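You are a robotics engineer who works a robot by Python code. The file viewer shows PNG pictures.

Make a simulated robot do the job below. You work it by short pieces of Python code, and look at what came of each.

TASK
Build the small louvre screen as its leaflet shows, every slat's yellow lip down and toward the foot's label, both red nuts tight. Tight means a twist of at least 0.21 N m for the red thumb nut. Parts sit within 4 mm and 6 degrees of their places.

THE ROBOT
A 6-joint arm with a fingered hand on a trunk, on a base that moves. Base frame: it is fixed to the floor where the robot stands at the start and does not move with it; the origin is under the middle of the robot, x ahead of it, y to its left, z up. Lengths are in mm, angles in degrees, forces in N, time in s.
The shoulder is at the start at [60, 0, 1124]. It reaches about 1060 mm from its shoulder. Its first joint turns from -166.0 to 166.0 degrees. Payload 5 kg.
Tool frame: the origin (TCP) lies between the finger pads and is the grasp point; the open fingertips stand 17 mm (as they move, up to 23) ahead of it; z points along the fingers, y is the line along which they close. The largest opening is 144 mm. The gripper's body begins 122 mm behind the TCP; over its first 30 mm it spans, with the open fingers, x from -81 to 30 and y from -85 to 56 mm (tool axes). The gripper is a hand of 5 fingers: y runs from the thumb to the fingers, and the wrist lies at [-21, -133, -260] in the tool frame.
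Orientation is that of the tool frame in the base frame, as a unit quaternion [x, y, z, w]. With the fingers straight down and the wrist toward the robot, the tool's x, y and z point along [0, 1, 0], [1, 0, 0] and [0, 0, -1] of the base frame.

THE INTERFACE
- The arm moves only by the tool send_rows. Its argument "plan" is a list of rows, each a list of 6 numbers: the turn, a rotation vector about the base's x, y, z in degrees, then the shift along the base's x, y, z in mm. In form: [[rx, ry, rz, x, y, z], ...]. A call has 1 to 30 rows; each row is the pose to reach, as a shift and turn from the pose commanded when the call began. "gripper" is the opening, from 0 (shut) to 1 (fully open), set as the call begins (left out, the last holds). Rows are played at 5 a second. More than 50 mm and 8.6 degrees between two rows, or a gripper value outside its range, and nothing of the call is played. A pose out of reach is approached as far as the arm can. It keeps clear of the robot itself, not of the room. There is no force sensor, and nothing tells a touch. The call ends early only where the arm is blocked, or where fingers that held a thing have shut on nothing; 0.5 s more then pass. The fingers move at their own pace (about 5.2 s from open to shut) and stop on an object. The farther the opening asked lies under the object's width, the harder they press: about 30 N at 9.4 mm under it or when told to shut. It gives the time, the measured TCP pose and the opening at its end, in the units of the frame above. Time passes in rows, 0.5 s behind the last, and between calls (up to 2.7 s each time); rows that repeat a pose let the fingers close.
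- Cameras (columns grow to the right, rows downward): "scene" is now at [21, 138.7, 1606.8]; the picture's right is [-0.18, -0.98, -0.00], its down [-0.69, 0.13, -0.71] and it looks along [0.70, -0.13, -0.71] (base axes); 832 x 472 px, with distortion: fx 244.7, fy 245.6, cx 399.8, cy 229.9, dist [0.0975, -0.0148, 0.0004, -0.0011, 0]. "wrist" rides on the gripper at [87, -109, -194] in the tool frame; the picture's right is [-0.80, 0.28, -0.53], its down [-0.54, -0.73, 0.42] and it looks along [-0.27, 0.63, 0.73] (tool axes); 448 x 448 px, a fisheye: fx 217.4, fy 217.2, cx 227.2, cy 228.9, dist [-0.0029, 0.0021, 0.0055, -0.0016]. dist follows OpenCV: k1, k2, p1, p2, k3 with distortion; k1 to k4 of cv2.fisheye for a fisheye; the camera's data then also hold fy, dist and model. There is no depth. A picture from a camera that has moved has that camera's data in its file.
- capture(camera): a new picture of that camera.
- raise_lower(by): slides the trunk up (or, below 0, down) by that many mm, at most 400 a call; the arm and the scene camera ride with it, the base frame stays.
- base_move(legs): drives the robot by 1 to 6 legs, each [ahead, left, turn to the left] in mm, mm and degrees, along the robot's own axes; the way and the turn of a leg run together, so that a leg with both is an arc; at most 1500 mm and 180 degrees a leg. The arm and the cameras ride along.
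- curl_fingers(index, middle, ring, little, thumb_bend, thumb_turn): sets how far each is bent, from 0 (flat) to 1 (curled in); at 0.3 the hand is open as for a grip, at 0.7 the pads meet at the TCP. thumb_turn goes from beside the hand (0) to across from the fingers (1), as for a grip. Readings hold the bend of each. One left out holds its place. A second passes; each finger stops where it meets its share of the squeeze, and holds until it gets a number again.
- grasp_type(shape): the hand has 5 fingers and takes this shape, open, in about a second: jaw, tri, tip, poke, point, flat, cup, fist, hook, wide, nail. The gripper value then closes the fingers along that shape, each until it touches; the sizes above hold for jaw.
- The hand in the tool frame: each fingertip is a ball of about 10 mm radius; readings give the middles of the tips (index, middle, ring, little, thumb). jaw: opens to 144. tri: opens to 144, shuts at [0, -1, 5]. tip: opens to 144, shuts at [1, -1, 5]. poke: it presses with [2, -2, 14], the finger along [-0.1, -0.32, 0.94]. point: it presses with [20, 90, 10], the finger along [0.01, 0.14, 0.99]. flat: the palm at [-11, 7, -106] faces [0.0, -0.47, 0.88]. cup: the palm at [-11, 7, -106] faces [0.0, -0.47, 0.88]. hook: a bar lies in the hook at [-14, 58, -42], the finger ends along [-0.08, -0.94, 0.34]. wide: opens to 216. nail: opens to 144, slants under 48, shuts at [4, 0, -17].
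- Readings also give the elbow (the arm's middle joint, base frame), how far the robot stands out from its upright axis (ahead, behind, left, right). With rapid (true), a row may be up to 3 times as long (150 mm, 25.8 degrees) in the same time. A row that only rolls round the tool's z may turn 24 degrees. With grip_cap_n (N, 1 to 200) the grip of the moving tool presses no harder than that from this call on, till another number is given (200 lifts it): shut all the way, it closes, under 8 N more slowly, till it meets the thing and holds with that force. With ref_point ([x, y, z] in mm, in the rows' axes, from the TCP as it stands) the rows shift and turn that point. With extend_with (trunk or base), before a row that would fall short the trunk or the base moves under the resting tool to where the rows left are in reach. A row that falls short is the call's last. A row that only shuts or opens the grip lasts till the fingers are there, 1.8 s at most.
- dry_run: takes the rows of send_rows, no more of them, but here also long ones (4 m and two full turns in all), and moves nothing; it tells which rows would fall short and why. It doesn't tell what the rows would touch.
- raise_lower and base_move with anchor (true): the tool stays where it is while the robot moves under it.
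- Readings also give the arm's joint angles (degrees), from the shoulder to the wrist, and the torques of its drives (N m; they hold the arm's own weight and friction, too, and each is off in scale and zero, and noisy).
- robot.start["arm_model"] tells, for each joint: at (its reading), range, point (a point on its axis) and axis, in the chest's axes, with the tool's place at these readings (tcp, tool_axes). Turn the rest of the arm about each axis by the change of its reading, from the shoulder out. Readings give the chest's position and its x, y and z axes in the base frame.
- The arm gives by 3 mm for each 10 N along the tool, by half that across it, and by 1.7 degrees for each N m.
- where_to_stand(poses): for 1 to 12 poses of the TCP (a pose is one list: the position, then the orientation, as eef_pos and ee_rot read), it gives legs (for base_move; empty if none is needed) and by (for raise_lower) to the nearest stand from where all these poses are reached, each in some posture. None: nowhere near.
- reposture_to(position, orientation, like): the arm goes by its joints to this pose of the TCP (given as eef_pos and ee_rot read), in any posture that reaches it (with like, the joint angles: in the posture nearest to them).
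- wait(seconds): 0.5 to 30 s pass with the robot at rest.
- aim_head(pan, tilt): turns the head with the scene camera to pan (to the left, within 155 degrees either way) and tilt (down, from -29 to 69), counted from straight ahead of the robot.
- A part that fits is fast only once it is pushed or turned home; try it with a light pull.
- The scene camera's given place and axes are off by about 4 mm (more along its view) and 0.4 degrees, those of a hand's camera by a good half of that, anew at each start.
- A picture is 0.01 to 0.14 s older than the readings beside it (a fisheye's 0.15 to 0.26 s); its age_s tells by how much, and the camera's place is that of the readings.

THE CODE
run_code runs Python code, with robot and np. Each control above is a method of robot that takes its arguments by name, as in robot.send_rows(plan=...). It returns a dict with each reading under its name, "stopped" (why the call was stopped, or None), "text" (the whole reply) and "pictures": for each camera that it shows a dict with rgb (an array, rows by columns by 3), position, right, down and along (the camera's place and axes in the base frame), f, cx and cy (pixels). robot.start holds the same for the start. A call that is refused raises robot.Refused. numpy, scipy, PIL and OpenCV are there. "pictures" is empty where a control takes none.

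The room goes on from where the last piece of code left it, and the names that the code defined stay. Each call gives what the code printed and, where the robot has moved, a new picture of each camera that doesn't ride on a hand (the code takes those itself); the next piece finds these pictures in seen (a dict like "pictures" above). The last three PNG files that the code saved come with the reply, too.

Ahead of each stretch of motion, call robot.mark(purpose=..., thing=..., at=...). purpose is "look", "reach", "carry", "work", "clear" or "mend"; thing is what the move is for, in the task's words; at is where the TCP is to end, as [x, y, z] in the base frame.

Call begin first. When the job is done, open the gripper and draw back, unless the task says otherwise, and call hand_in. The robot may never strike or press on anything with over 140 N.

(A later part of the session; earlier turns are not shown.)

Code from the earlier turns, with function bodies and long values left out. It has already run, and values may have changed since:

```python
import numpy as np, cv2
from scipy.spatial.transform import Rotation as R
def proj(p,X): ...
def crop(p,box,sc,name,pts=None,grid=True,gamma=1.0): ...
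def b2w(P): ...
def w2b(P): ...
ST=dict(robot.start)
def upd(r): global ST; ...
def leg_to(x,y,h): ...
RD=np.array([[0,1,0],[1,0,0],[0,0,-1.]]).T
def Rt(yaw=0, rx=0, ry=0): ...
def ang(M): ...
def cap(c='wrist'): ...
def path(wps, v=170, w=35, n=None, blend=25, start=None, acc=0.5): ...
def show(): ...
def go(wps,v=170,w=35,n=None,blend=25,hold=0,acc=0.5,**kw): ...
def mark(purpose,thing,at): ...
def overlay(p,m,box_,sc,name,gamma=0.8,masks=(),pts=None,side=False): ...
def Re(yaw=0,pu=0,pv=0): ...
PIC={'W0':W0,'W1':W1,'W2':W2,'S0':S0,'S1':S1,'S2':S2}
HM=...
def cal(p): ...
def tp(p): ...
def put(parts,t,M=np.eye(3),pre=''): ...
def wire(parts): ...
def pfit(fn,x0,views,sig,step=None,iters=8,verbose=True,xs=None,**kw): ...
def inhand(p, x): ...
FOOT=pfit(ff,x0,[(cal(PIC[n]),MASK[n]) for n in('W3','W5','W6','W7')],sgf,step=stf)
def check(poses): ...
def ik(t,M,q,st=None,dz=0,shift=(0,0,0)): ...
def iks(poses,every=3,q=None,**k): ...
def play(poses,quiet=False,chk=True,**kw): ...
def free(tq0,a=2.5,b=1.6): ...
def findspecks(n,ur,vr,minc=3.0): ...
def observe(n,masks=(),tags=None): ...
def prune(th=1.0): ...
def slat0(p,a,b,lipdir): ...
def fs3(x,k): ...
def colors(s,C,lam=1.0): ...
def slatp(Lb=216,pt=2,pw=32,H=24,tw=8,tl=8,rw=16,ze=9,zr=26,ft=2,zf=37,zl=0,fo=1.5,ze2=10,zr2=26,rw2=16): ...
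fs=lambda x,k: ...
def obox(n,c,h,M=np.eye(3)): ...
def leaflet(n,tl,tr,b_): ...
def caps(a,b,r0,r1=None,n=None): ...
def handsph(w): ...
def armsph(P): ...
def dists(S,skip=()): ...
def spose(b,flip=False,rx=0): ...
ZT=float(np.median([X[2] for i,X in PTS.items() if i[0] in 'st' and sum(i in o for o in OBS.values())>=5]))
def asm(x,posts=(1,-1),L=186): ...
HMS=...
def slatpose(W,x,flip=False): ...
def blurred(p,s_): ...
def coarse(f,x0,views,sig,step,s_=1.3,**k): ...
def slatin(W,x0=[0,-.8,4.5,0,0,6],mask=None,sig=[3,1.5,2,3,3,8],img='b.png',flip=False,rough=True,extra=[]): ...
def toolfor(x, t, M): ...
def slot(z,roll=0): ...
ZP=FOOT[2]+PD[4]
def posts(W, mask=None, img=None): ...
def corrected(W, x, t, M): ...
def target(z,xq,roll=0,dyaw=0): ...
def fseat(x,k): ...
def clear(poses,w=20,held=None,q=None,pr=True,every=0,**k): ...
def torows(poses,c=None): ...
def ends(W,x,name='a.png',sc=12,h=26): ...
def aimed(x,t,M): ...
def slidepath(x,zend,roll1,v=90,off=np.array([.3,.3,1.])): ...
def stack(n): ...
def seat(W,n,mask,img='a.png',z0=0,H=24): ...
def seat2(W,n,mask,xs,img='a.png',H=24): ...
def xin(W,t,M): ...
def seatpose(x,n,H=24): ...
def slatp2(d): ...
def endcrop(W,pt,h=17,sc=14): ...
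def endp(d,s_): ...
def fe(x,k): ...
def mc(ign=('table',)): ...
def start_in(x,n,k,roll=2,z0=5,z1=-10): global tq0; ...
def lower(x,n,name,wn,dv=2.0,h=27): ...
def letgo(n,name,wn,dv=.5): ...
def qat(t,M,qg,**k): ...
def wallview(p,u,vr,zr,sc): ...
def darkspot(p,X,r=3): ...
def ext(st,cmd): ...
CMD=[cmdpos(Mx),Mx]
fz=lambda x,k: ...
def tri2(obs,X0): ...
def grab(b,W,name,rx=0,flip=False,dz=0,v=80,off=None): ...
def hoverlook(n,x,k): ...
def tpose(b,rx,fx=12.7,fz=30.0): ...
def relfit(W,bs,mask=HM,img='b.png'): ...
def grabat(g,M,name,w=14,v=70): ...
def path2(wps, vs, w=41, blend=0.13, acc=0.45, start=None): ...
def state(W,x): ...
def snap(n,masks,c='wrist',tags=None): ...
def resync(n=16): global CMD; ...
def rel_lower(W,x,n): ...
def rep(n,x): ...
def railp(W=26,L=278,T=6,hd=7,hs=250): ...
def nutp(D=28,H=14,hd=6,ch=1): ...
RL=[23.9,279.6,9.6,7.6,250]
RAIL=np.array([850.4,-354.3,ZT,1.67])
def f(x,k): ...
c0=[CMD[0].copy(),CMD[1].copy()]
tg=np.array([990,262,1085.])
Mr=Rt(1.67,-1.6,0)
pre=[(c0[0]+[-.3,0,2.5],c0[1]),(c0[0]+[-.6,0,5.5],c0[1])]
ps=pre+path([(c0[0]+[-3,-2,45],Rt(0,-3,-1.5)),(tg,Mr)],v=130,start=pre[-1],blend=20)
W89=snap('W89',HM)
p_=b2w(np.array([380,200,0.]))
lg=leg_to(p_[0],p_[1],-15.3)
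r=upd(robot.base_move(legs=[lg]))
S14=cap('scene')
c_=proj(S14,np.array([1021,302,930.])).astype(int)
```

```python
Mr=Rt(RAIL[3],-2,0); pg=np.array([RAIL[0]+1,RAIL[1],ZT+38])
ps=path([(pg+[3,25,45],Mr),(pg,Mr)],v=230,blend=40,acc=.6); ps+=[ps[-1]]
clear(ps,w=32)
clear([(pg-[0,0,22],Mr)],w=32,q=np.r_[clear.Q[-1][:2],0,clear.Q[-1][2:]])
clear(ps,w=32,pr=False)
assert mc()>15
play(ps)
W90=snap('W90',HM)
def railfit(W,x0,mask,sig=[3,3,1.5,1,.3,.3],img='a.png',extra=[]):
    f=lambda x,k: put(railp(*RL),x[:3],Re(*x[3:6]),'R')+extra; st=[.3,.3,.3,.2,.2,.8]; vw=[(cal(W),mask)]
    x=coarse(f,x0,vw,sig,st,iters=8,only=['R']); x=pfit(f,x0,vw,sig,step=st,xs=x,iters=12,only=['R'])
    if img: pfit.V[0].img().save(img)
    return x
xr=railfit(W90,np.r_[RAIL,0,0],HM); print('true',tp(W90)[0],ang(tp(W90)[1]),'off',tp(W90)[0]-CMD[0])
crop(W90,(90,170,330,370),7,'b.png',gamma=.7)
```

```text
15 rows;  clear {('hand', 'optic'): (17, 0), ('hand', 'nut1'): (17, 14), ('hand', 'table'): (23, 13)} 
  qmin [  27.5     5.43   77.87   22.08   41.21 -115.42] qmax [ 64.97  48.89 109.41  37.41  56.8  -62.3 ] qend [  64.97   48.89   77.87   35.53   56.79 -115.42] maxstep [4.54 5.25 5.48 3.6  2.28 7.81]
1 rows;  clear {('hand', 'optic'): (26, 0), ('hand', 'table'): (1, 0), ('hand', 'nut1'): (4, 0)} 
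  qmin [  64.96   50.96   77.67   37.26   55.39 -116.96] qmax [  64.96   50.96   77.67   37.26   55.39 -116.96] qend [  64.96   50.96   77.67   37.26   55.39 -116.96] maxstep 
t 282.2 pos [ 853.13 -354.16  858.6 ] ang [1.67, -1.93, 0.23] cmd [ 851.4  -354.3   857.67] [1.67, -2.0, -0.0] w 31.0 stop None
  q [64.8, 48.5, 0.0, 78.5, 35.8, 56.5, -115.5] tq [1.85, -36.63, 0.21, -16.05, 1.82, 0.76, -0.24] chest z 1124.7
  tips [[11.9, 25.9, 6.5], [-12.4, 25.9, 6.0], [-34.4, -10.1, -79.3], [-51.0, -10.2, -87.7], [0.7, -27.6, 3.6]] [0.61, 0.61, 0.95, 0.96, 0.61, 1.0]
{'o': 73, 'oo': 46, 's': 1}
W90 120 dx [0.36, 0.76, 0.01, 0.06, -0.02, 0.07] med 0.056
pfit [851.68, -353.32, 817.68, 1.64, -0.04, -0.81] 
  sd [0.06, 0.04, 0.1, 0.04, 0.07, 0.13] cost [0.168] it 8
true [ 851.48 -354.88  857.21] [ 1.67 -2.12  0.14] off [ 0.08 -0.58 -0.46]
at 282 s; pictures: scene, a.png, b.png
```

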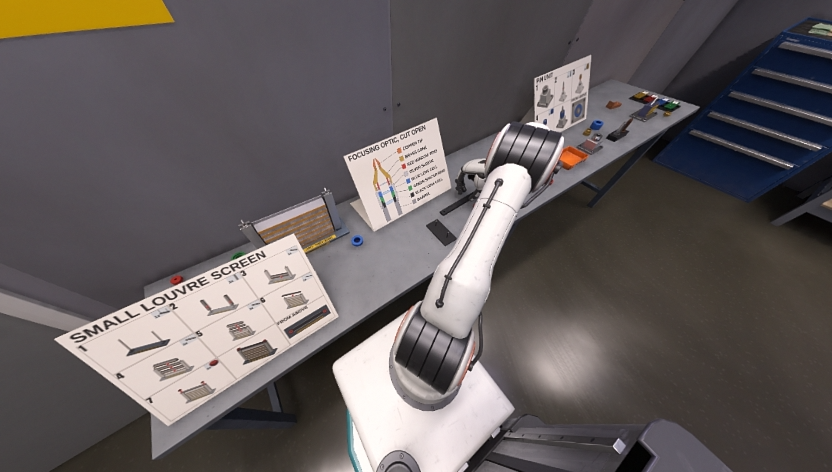

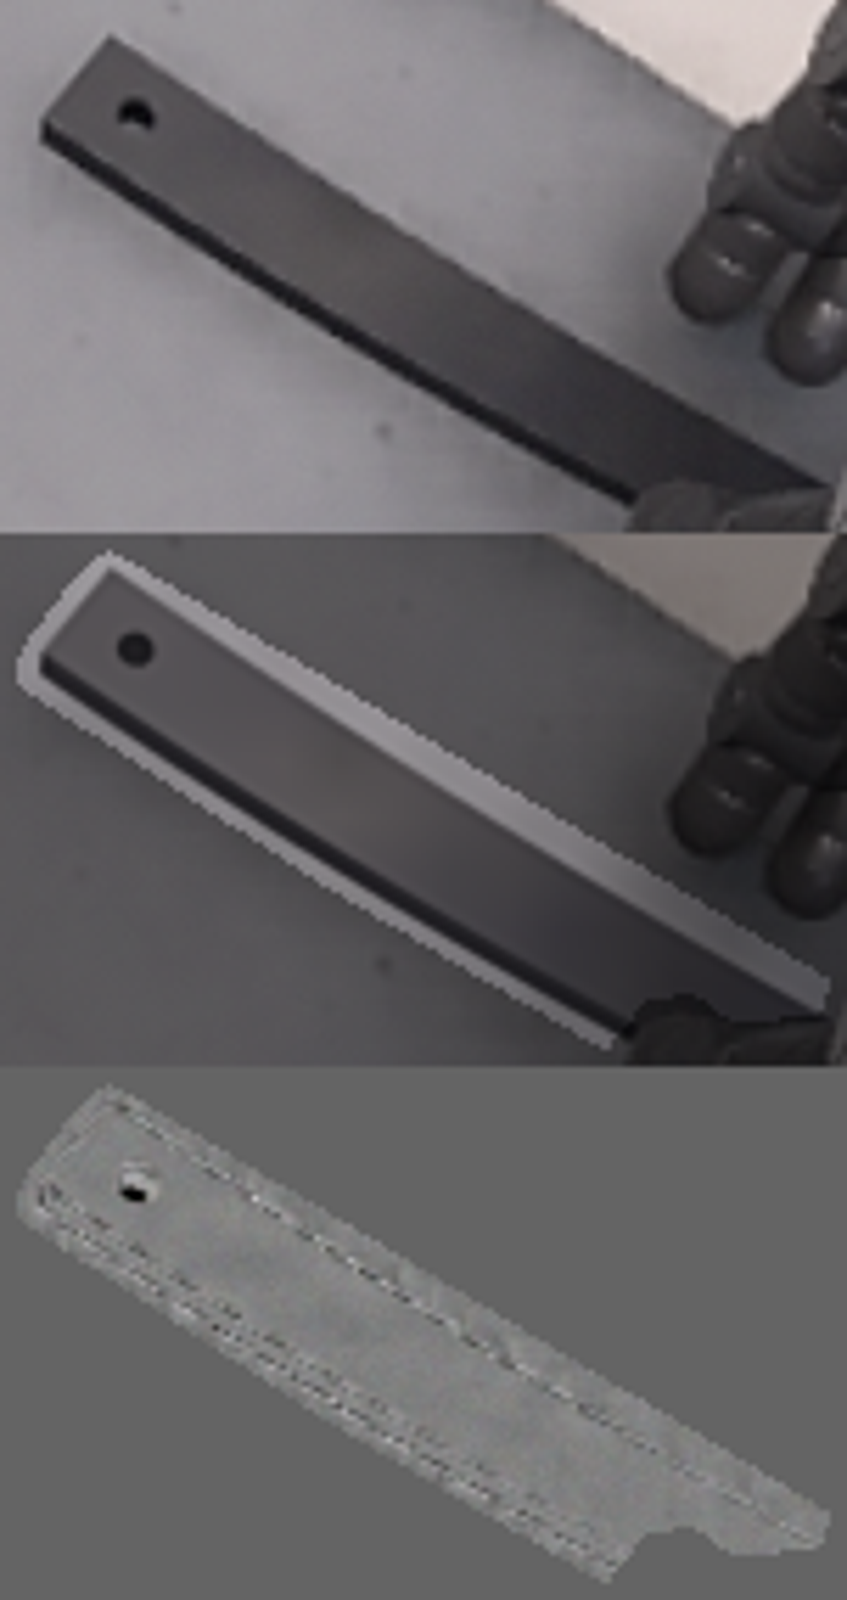

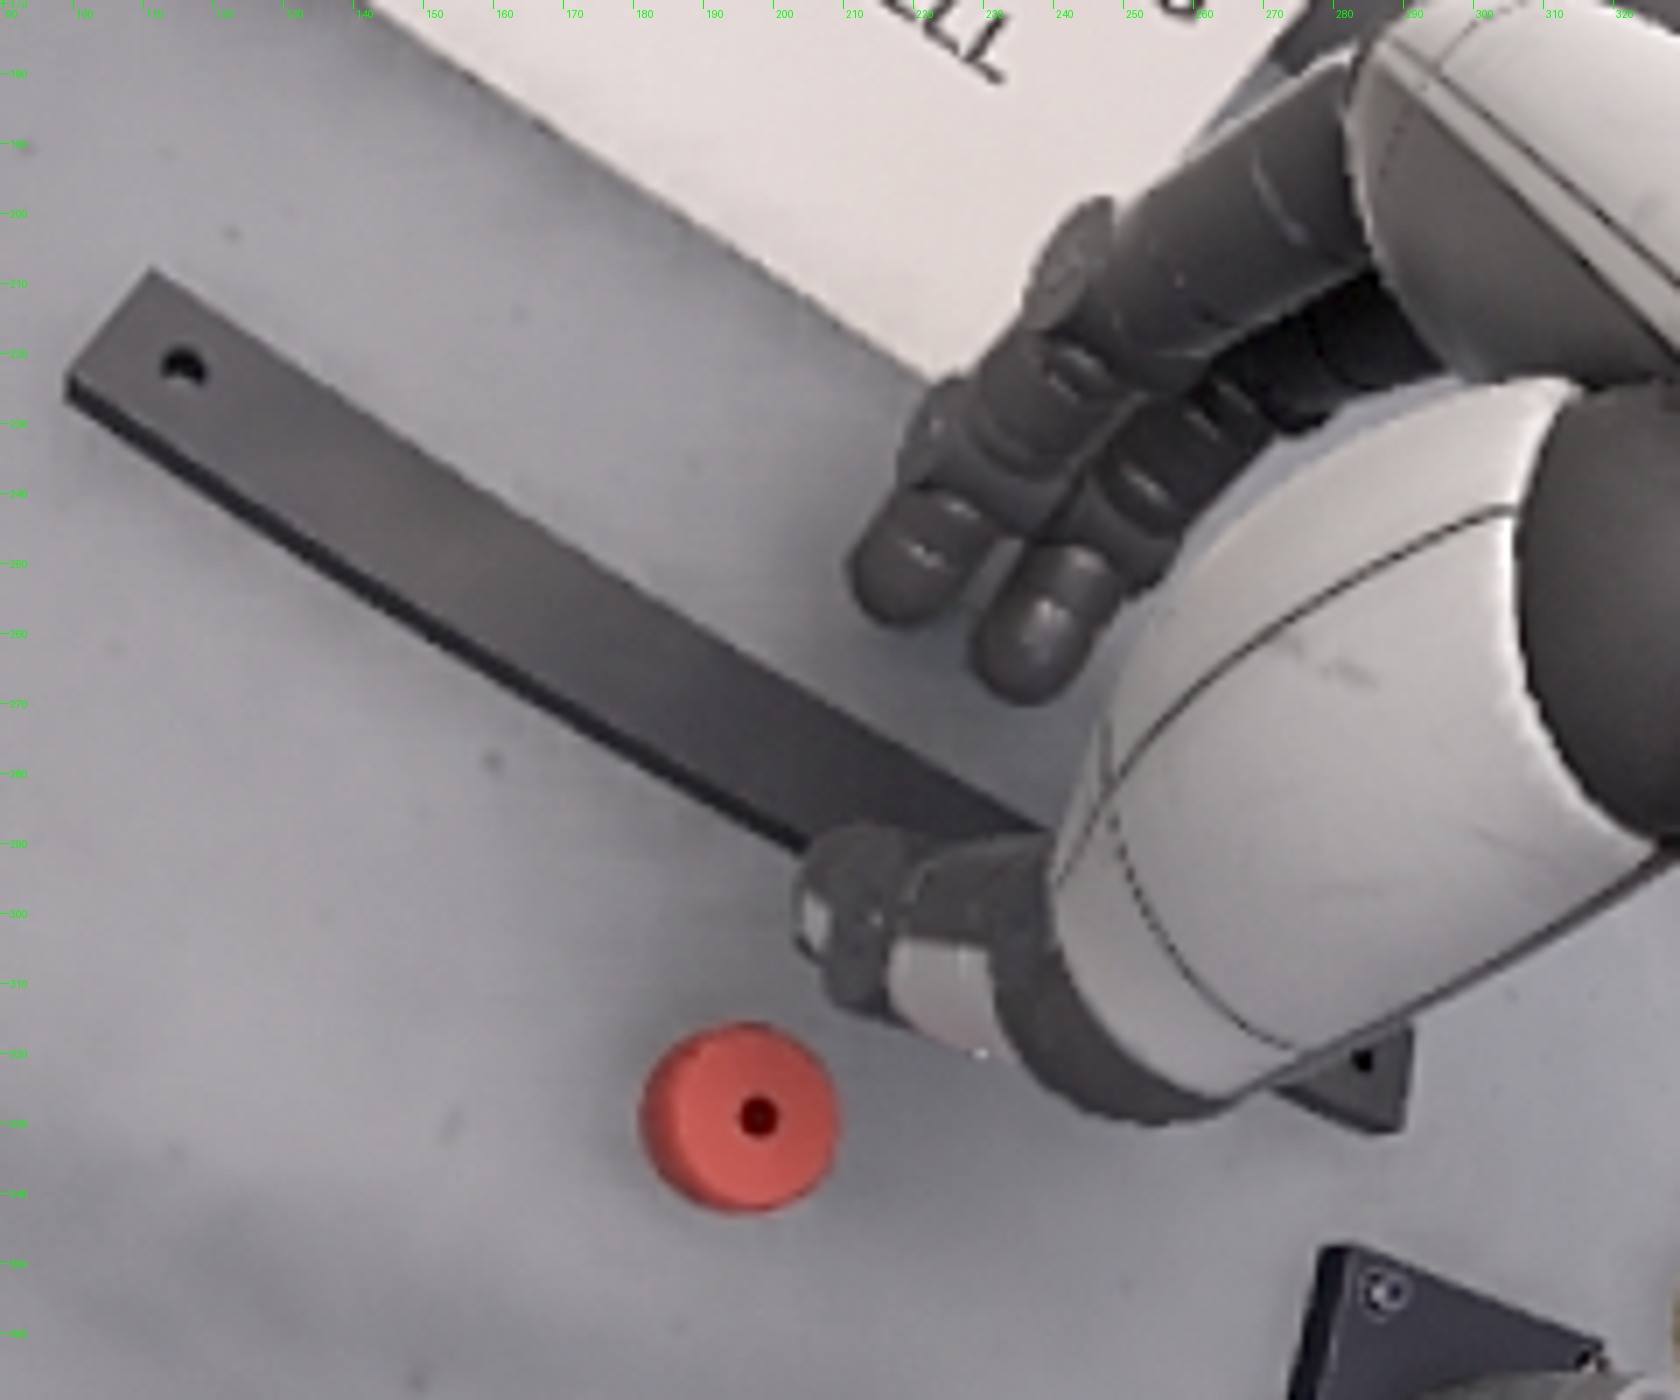

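```python
HR=[[(209,250),(216,228),(250,190),(290,165),(448,240),(448,400),(345,295),(330,291.5),(290,317),(266,329.5),(255,332),(238,329),(225,323),(206,315),(200,305),(200,295),(207,286),(215,285),(222,289),(238,287),(243,273),(232,272),(226,261),(213,262)]]
xr=railfit(W90,np.r_[RAIL,0,0],HR,sig=[3,3,2,1,.3,.1])
f=lambda x,k: put(railp(x[4],x[5],x[6],x[7]),x[:3],Re(x[3]),'R')
pfit(f,np.r_[xr[:4],RL[:4]],[(cal(W90),HR)],[3,3,2,1,1,1,1,1],step=[.3,.3,.3,.2]+[.3]*4,iters=12)
f=lambda x,k: put(nutp(*x[3:7]),x[:3],Re(0),'N')
xn=pfit(f,[791,-357.5,xr[2],28.5,15.4,6.5,1.3],[(cal(W90),HR)],[3,3,.1,2,3,1,1],iters=14); pfit.V[0].img().save('b.png')
```

```text
pfit [850.92, -353.42, 819.13, 1.33, -0.7, -0.16] 
  sd [0.03, 0.05, 0.06, 0.02, 0.04, 0.08] cost [0.183] it 4
pfit [850.11, -353.93, 820.95, 1.67, 23.75, 279.22, 9.06, 7.19] 
  sd [0.04, 0.04, 0.09, 0.01, 0.03, 0.1, 0.07, 0.11] cost [0.167] it 11
pfit [792.53, -361.18, 819.13, 29.84, 10.41, 6.6, 1.61] 
  sd [0.05, 0.06, 0.09, 0.09, 0.15, 0.08, 0.05] cost [0.33] it 10
at 282 s; pictures: a.png, b.png
```

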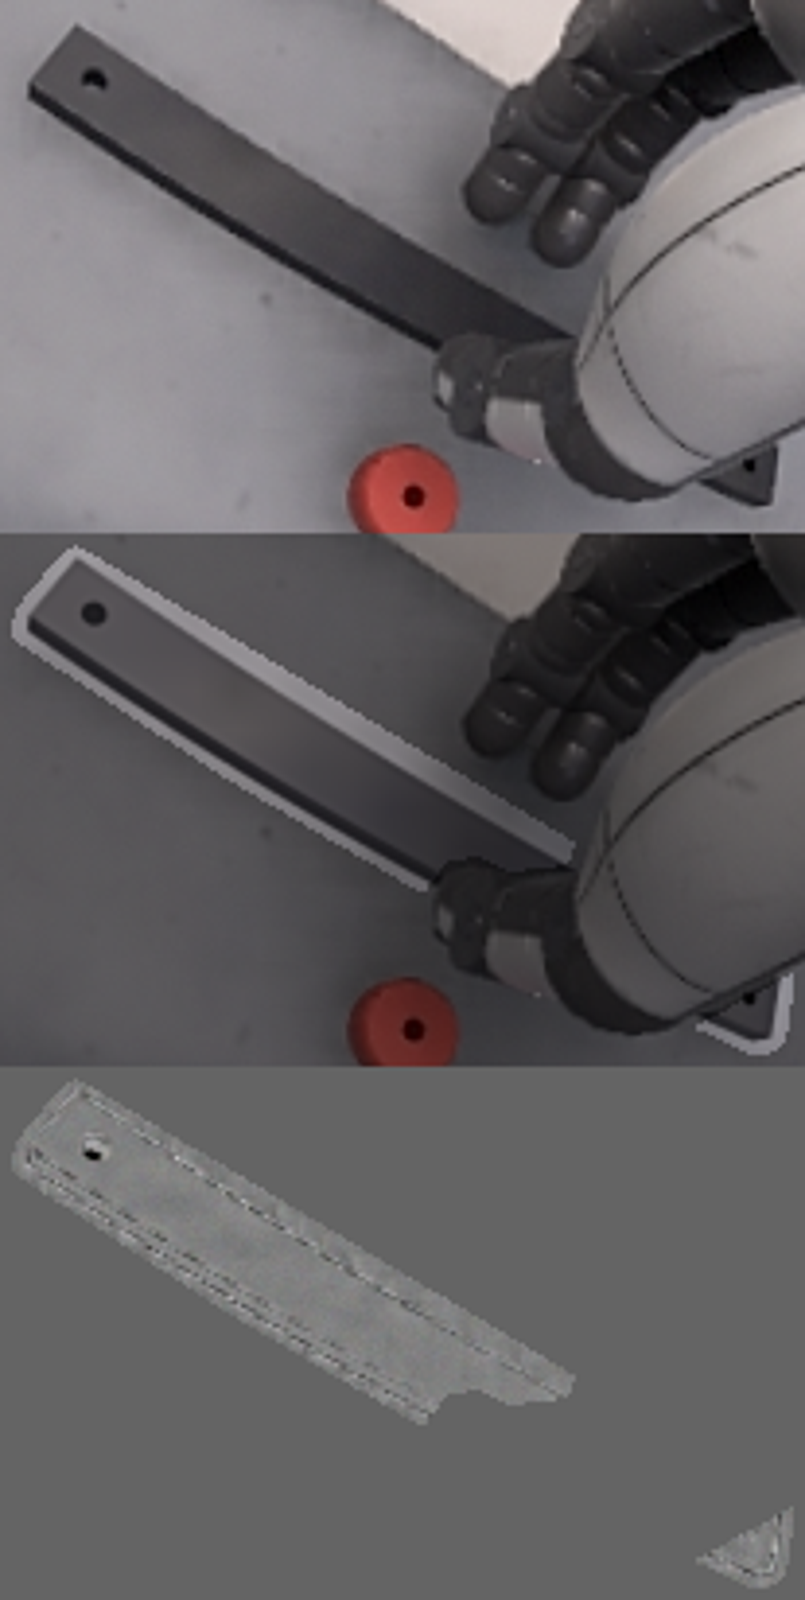

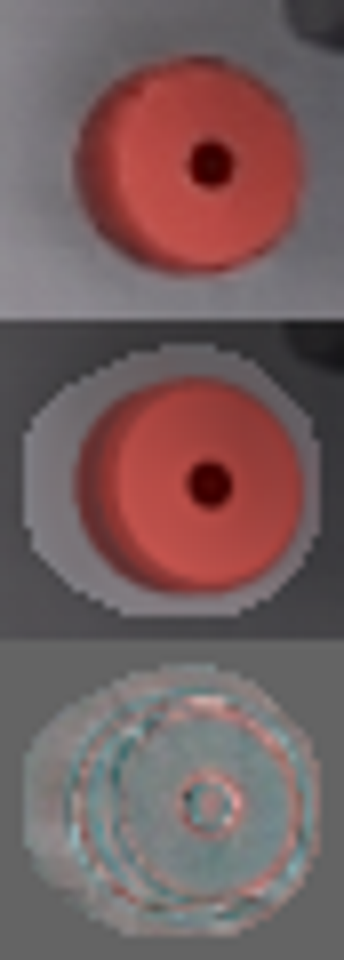

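```python
RL=[23.8,279.4,9.4,7.3,250]
g=np.array([850.8,-353.4,835.4]); Mg=Rt(1.67,-2,-.15)
go([(g,Mg)],v=45,acc=.4)
W91=snap('W91',HM)
xr=railfit(W91,np.r_[850.2,-353.9,820.5,1.67,0,0],HR,sig=[3,3,2,1,.1,.1]); print('true',tp(W91)[0],ang(tp(W91)[1]),'off',tp(W91)[0]-CMD[0])
crop(W91,(90,170,330,370),7,'b.png',gamma=.7)
```

```text
t 283.5 pos [ 850.24 -353.8   837.9 ] ang [1.51, -1.88, -0.02] cmd [ 850.8 -353.4  835.4] [1.67, -2.0, -0.15] w 31.3 stop None
  q [64.9, 50.2, 0.0, 78.5, 37.2, 55.2, -116.8] tq [1.69, -32.39, 0.35, -13.96, 1.07, 0.49, -0.27] chest z 1124.9
  tips [[11.9, 25.9, 6.5], [-12.4, 25.9, 6.0], [-34.4, -10.1, -79.3], [-51.0, -10.2, -87.7], [0.7, -27.6, 3.6]] [0.61, 0.61, 0.95, 0.96, 0.61, 1.0]
{'o': 64, 'oo': 41}
W91 105 dx [-0.47, -0.82, 0.25, 0.12, 0.04, 0.14] med 0.065
pfit [850.38, -353.87, 820.34, 1.59, -0.22, -0.13] 
  sd [0.03, 0.04, 0.05, 0.02, 0.03, 0.08] cost [0.18] it 3
true [ 850.86 -354.83  838.89] [ 1.63 -2.03  0.15] off [ 0.06 -1.43  3.49]
at 284 s; pictures: scene, a.png, b.png
```

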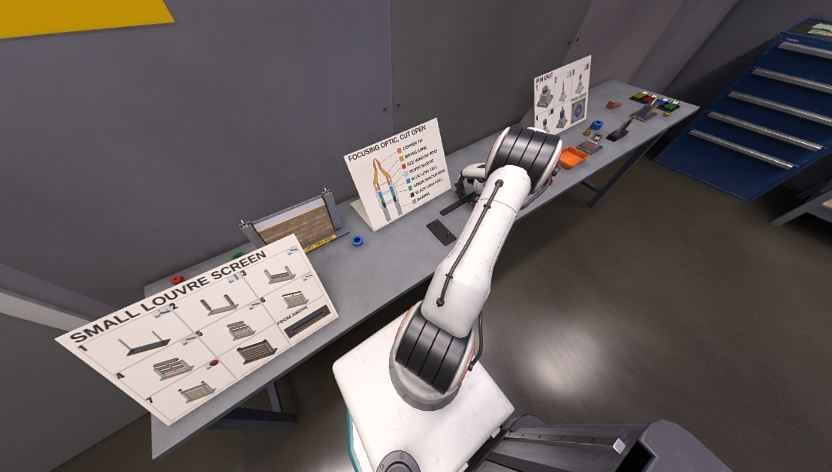

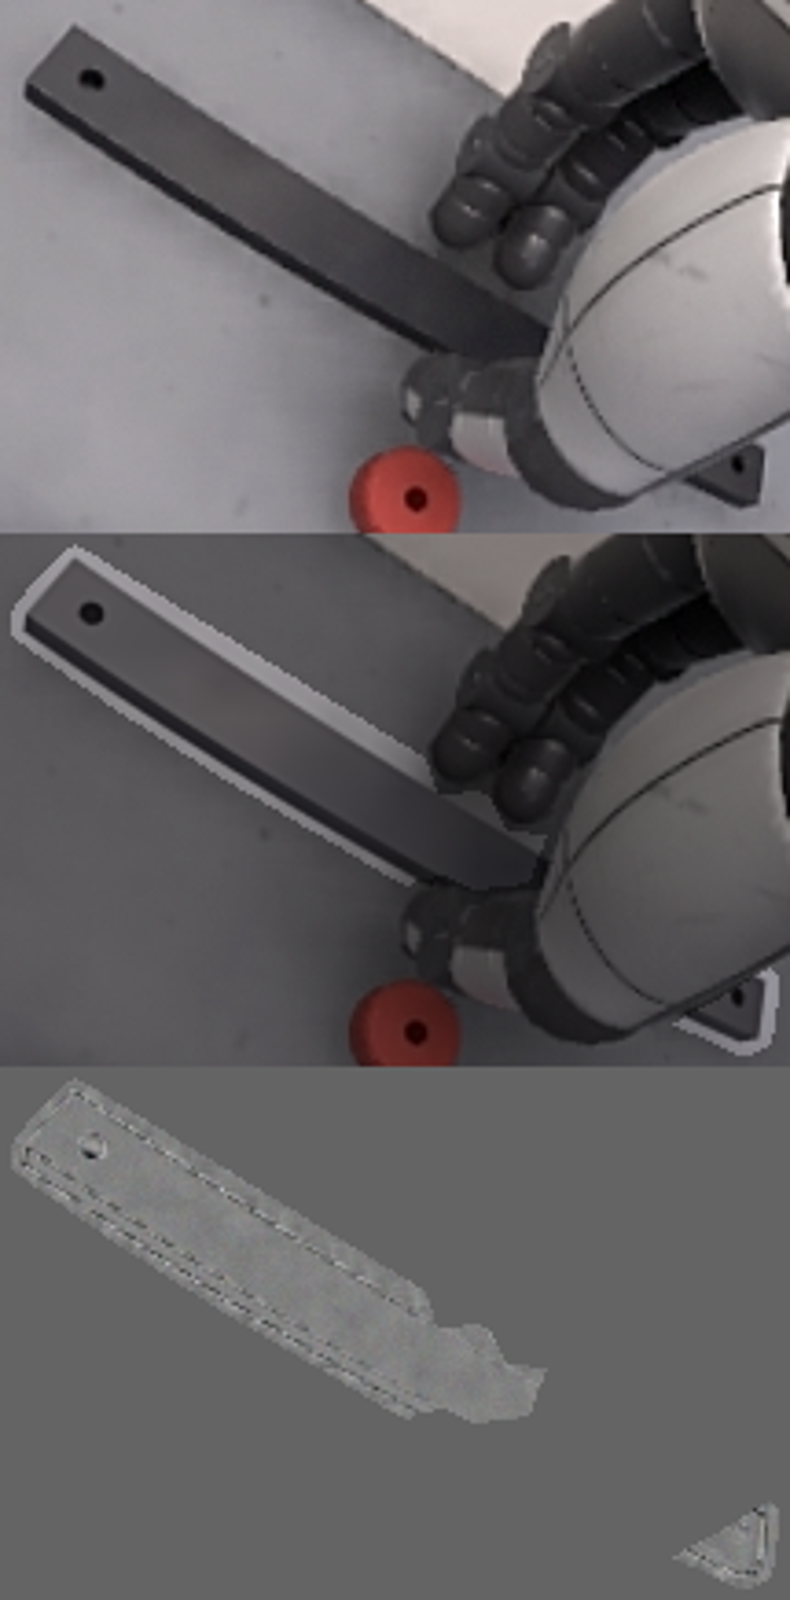

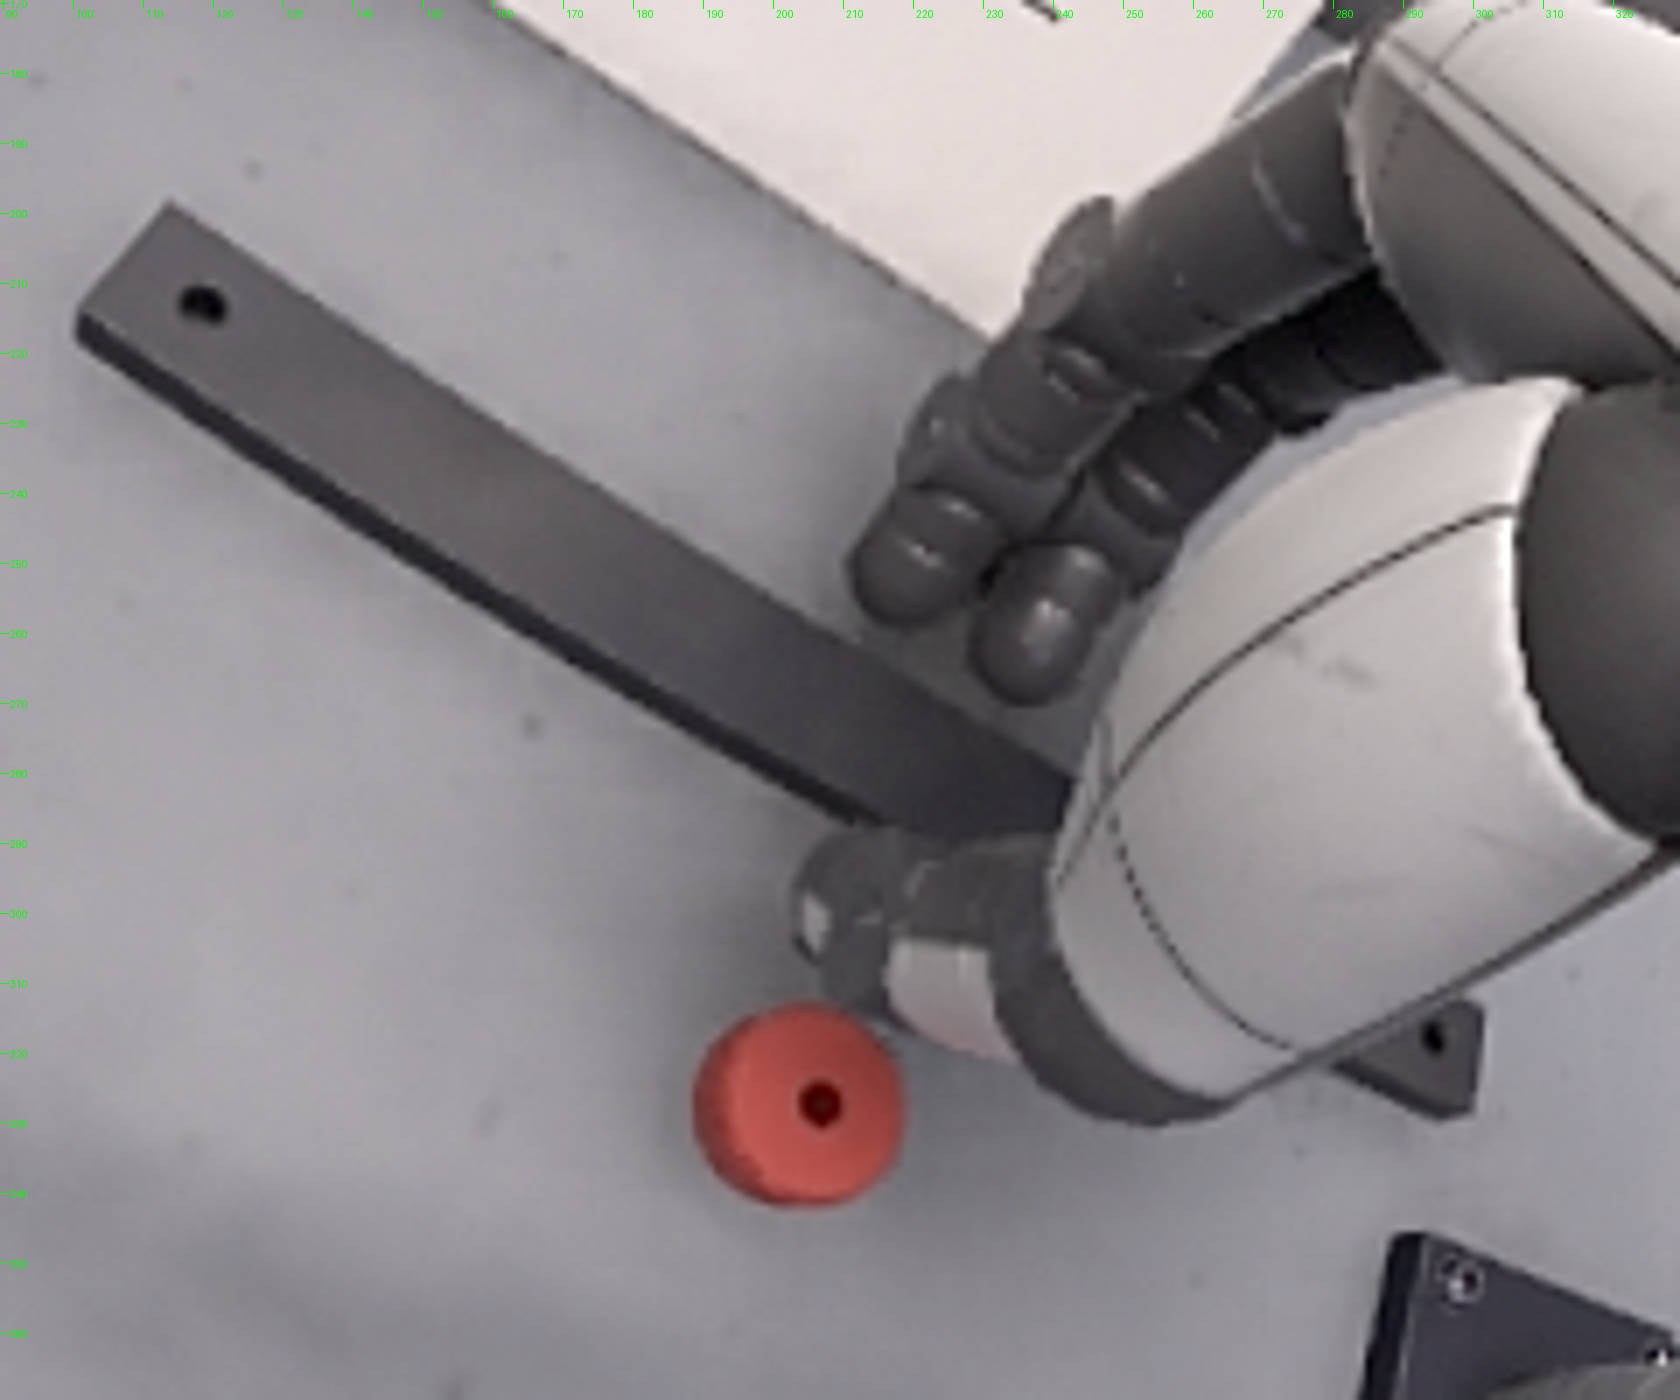

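```python
g1=g+[0,.5,1.8]
play([(g1,Mg)]*4,gripper=0,grip_cap_n=18)
W92=snap('W92',HM)
xr=railfit(W92,xr,HR,sig=[3,3,2,1,1,4]); print('true',tp(W92)[0],ang(tp(W92)[1]),'off',tp(W92)[0]-CMD[0])
crop(W92,(90,170,330,370),7,'b.png',gamma=.7)
```

```text
t 284.8 pos [ 850.56 -353.82  838.3 ] ang [1.68, -2.06, -0.17] cmd [ 850.8 -352.9  837.2] [1.67, -2.0, -0.15] w 15.8 stop None
  q [64.9, 50.1, 0.0, 78.5, 37.3, 55.3, -117.0] tq [1.48, -34.17, 0.53, -14.18, 1.45, 0.63, -0.27] chest z 1124.8
  tips [[12.2, 18.4, 6.6], [-12.1, 17.9, 6.1], [-35.1, -9.0, -82.5], [-52.0, -10.6, -92.5], [0.9, -21.3, 4.8]] [0.65, 0.65, 0.97, 0.98, 0.65, 1.0]
{'o': 65, 'oo': 41}
W92 106 dx [-0.77, 0.02, 0.41, -0.01, -0.03, 0.05] med 0.062
pfit [849.6, -353.75, 820.03, 1.57, -0.26, -0.56] 
  sd [0.04, 0.04, 0.05, 0.02, 0.03, 0.12] cost [0.22] it 6
true [ 850.24 -354.38  838.7 ] [ 1.69 -2.02  0.09] off [-0.56 -1.48  1.5 ]
at 285 s; pictures: scene, a.png, b.png
```

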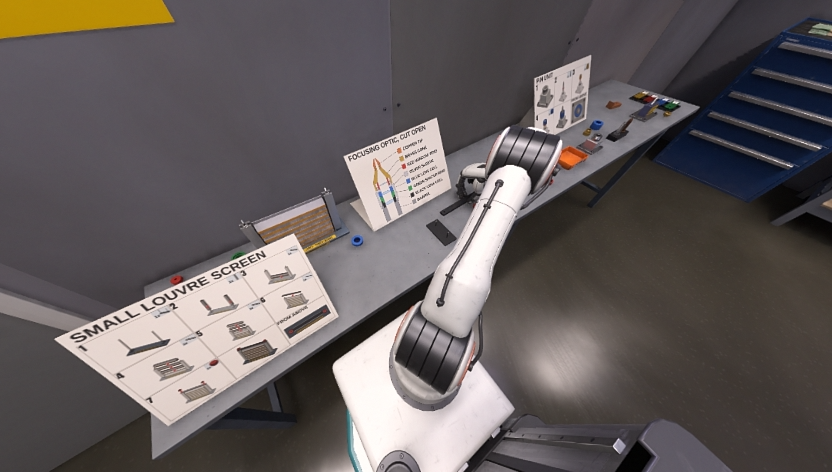

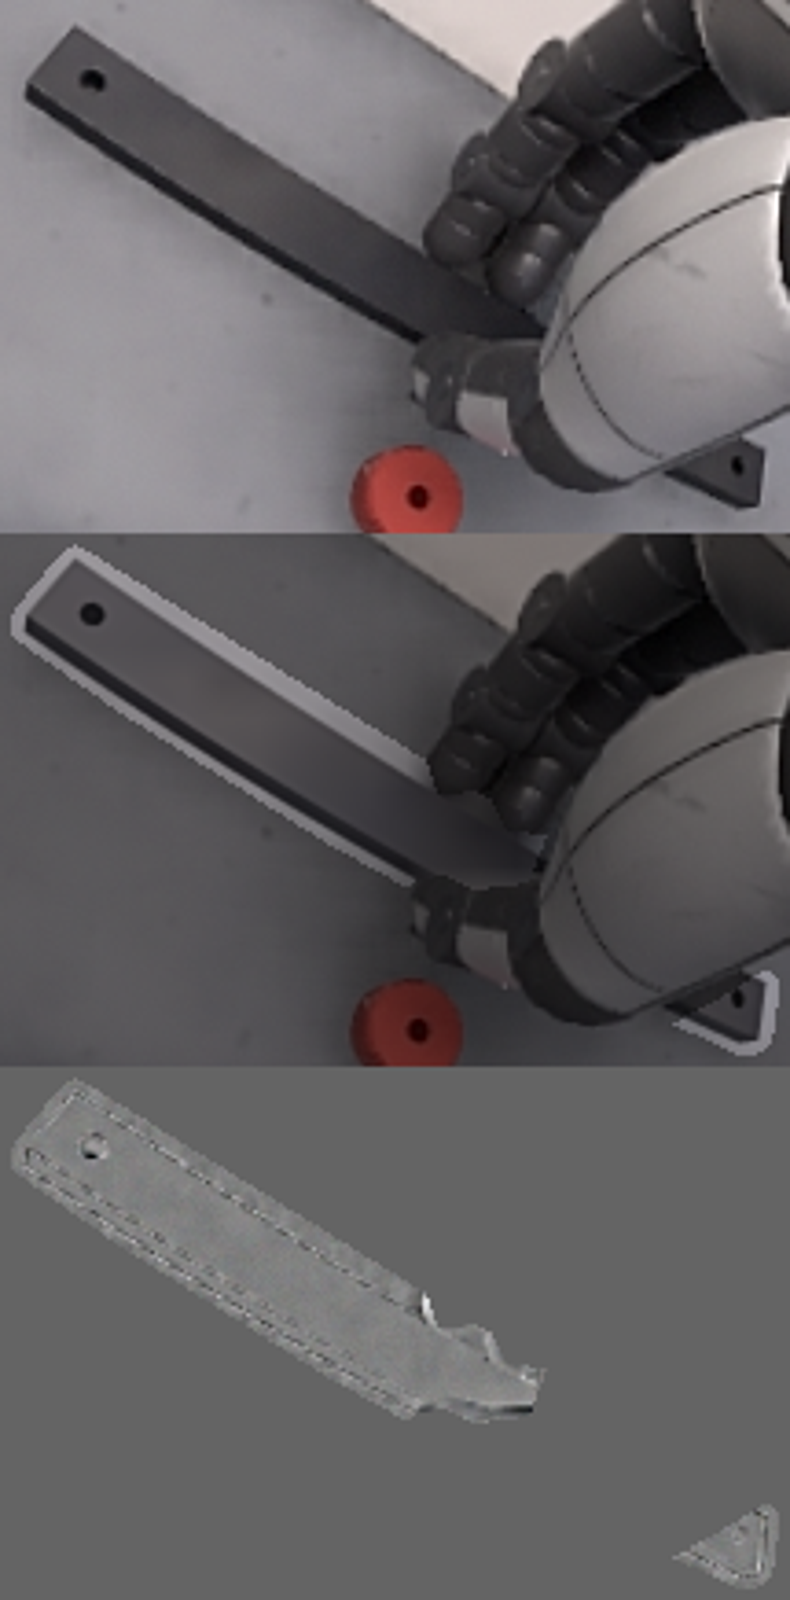

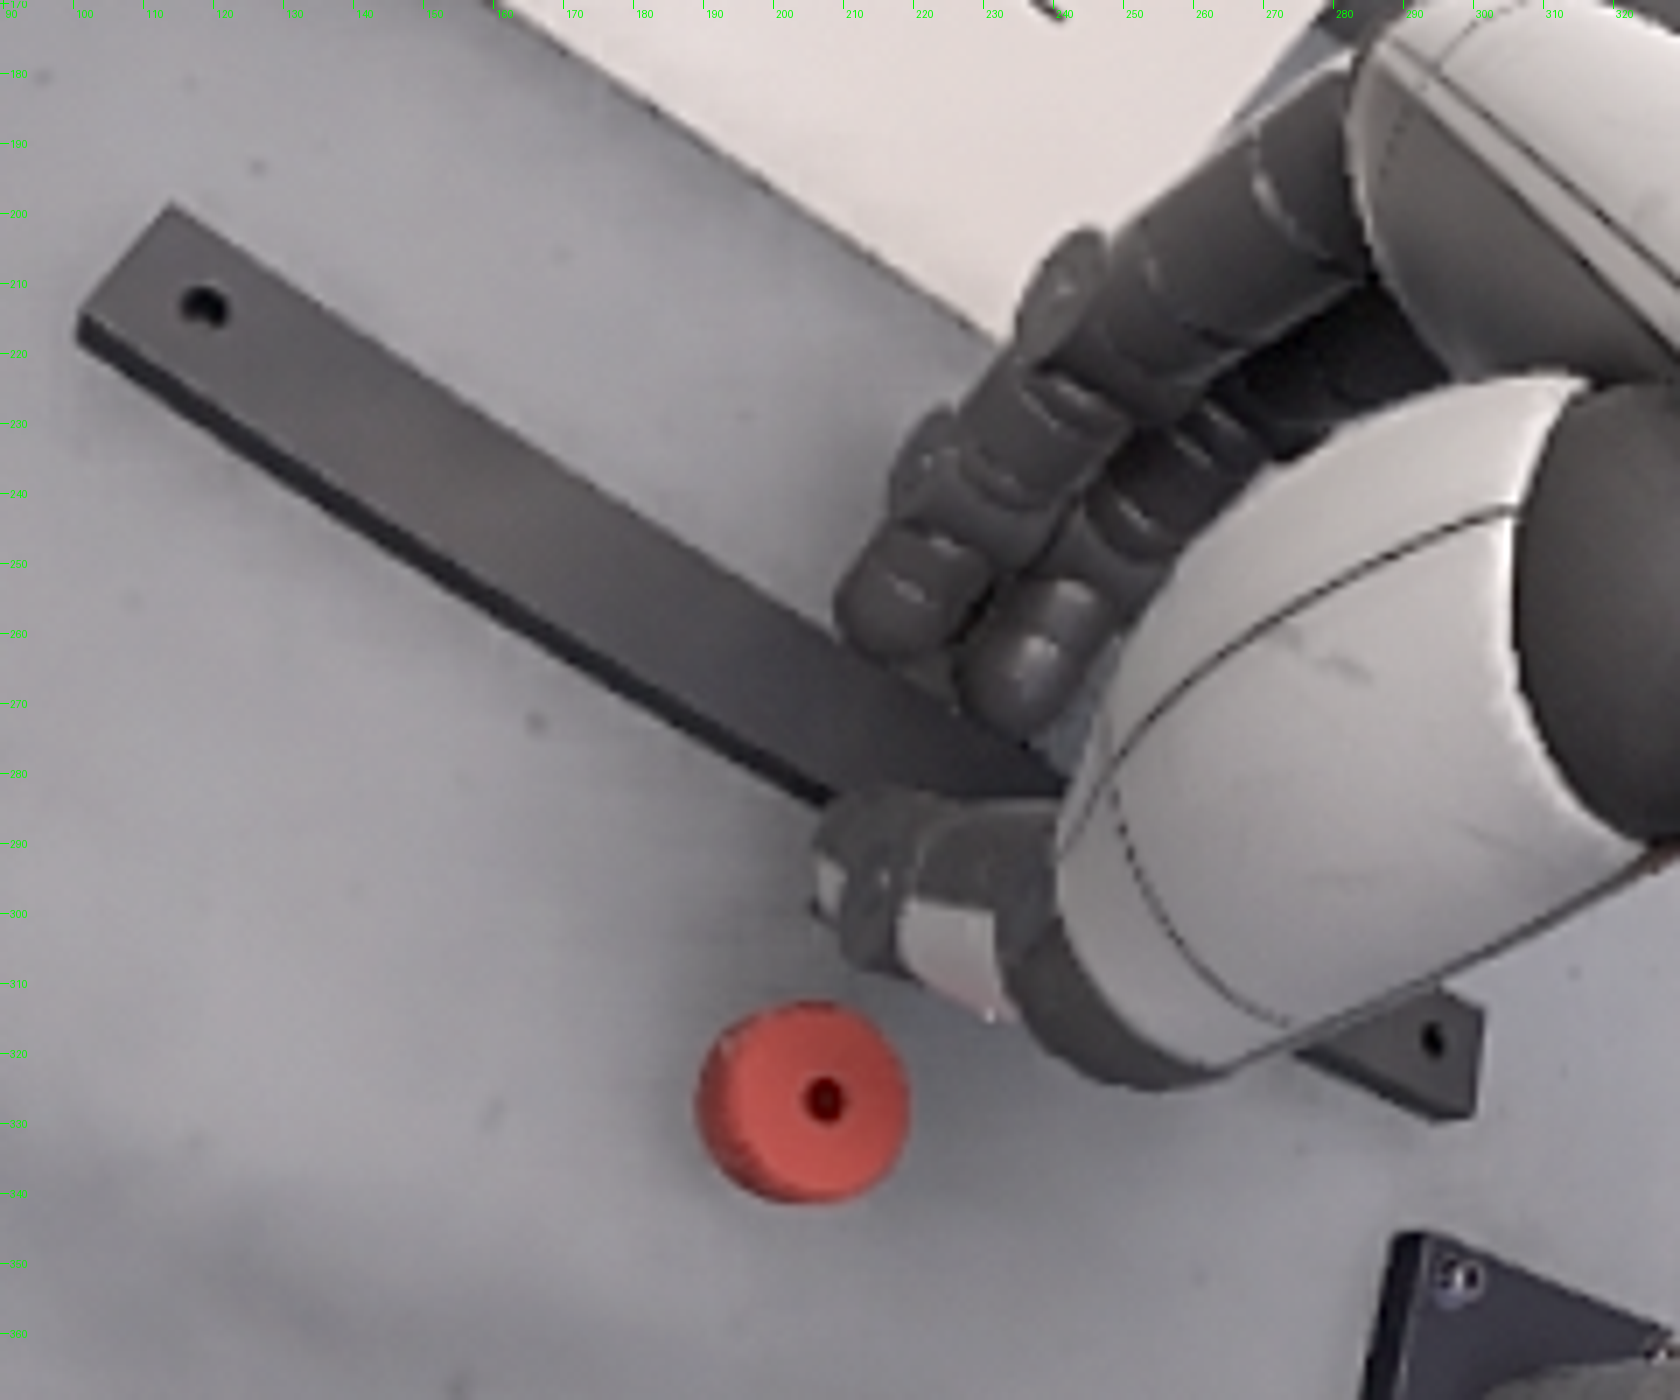

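```python
HR2=[[(206,254),(213,230),(250,190),(290,165),(448,240),(448,400),(345,295),(330,290),(290,313.5),(266,324),(255,327),(240,324),(228,315),(209,308),(203,300),(204,288),(210,281),(218,280),(237,282),(239,279),(228,277),(223,267),(211,266)]]
def railpose(W,x): return inhand(W,x)
def railx(W,t,M):
    tt,Mt=tp(W); return np.r_[Mt.T@(t-tt),R.from_matrix(RD@Mt.T@M).as_euler('ZXY',degrees=True)]
def railin(W,x0,mask=None,sig=[3,2,3,2,3,6],img='a.png',extra=[],rough=True):
    f=lambda x,k: put(railp(*RL),*railpose(W,x),'R')+extra; st=[.3,.3,.3,.2,.2,.8]; vw=[(cal(W),mask or HR2)]; x=np.array(x0,float)
    if rough: x=coarse(f,x0,vw,sig,st,iters=8,only=['R'])
    x=pfit(f,x0,vw,sig,step=st,xs=x,iters=12,only=['R'])
    if img: pfit.V[0].img().save(img)
    t,M=railpose(W,x); print('  rail',t.round(2),R.from_matrix(M).as_euler('ZXY',degrees=True).round(2),'L',(t+M@[0,125,0]).round(2),'R',(t+M@[0,-125,0]).round(2)); return x
y0=railin(W92,railx(W92,xr[:3],Re(*xr[3:6])),img=None)
mark('carry','top rail',[FOOT[0],FOOT[1],ZP+18.5])
play([(g1+[0,0,z],Mg) for z in(2,5,8,9.5,9.5)])
W93=snap('W93',HM)
y1=railin(W93,y0)
crop(W93,(90,170,330,370),7,'b.png',gamma=.7)
```

```text
pfit [0.62, -1.3, 18.6, -0.1, -0.34, 1.5] 
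  sd [0.04, 0.03, 0.05, 0.02, 0.04, 0.12] cost [0.181] it 6
  rail [ 849.57 -353.75  820.06] [ 1.58 -0.25 -0.52] L [ 846.13 -228.8   819.52] R [ 853.01 -478.7   820.61]
time_s: 286.3
eef_pos: [730.8, -561.2, 846.8]
ee_rot: [0.784, 0.62, 0.011, 0.014]
width: 0.2
shape: tri
bend: [0.7, 0.7, 0.95, 0.96, 0.7, 1.0]
fingertips: [[12.0, 9.8, 5.6], [-11.8, 8.9, 6.6], [-35.4, -9.6, -78.3], [-52.0, -12.1, -87.7], [0.6, -11.6, 3.8]]
joint angles: [64.9, 49.0, 0.0, 79.0, 36.8, 55.8, -116.5]
joint torques: [2.27, -36.2, 0.1, -15.93, 1.67, 0.87, -0.35]
elbow: [527.2, -206.0, 1324.5]
joints allow a turn about the tool's z of: [50.0, -50.0]
trunk travel left (down, up): [-533.0, 57.0]
robot x, y, heading: [423.2, 97.6, -15.3]
stands out: [541.0, 319.0, 319.0, 642.0]
chest position: [421.2, 98.1, 1124.7]
chest axes: [[0.9639, -0.2661, -0.0006], [0.2661, 0.9639, 0.0014], [0.0002, -0.0015, 1.0]]
head pan, tilt: [-33.9, 52.0]
stopped in row 5: the held thing left the tool; the commanded pose is now the measured one
t 286.3 pos [ 851.15 -352.93  846.8 ] ang [1.68, -2.04, -0.01] cmd [ 850.8 -352.9  846.7] [1.67, -2.0, -0.15] w 0.2 stop stopped in row 5: the held thing left the tool; the commanded pose is now the measured one
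  q [64.9, 49.0, 0.0, 79.0, 36.8, 55.8, -116.5] tq [2.27, -36.2, 0.1, -15.93, 1.67, 0.87, -0.35] chest z 1124.7
  tips [[12.0, 9.8, 5.6], [-11.8, 8.9, 6.6], [-35.4, -9.6, -78.3], [-52.0, -12.1, -87.7], [0.6, -11.6, 3.8]] [0.7, 0.7, 0.95, 0.96, 0.7, 1.0]
Traceback (most recent call last):
  File "code170", line 13, in <module>
    play([(g1+[0,0,z],Mg) for z in(2,5,8,9.5,9.5)])
    ~~~~^^^^^^^^^^^^^^^^^^^^^^^^^^^^^^^^^^^^^^^^^^^
  File "code40", line 5, in play
    return _play(poses,quiet,**kw)
  File "code9", line 70, in play
    print(r['text']); show(); raise RuntimeError('stopped')
                              ^^^^^^^^^^^^^^^^^^^^^^^^^^^^^
RuntimeError: stopped
at 286 s; pictures: scene
```

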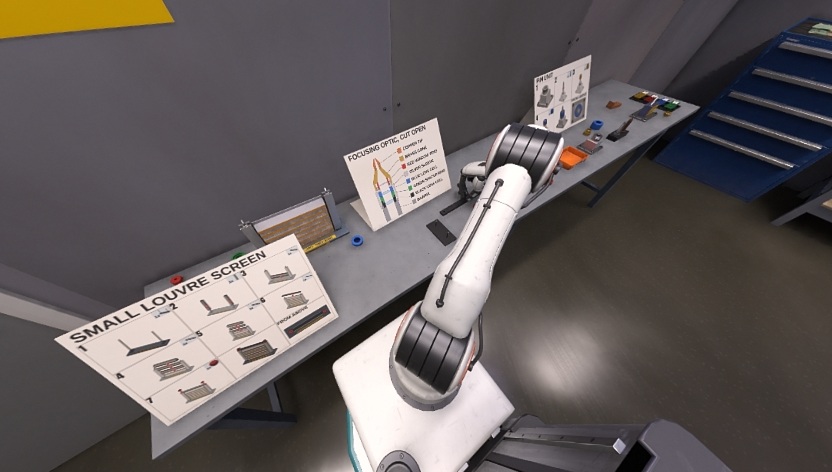

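```python
resync()
W93=snap('W93',HM)
xr=railfit(W93,xr,HMS,sig=[3,3,2,1,.1,.1]); print('true',tp(W93)[0],ang(tp(W93)[1]),'off',tp(W93)[0]-CMD[0])
crop(W93,(90,170,330,370),7,'b.png',gamma=.7)
print([(n,np.round(p['position'],0)) for n,p in PIC.items() if n[0]=='S'])
```

```text
CMD [ 850.43 -353.05  848.34] [1.68, -2.04, -0.01] meas [ 851.15 -352.93  846.8 ]
{'o': 71, 'oo': 45, 's': 1}
W93 117 dx [-1.02, 0.52, 0.81, -0.03, 0.03, -0.05] med 0.061
pfit [850.19, -352.62, 820.11, 1.43, -0.36, -0.58] 
  sd [0.03, 0.04, 0.05, 0.02, 0.03, 0.08] cost [0.183] it 3
true [ 850.46 -352.48  848.55] [ 1.67 -2.08  0.12] off [0.03 0.57 0.21]
[('S0', array([ -16.,  139., 1607.])), ('S1', array([ 403.,  265., 1607.])), ('S2', array([ 385.,  238., 1597.])), ('S3', array([ 386.,  241., 1597.])), ('S4', array([ 387.,  242., 1597.])), ('S5', array([ 387.,  242., 1597.])), ('S6', array([ 387.,  242., 1597.])), ('S7', array([ 386.,  241., 1597.])), ('S8', array([ 386.,  241., 1597.])), ('S10', array([ 387.,  241., 1597.])), ('S11', array([ 387.,  241., 1597.])), ('S12', array([ 388.,  -95., 1597.])), ('S13', array([ 388.,  -91., 1597.])), ('S14', array([ 386.,  318., 1597.]))]
at 286 s; pictures: scene, a.png, b.png
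```

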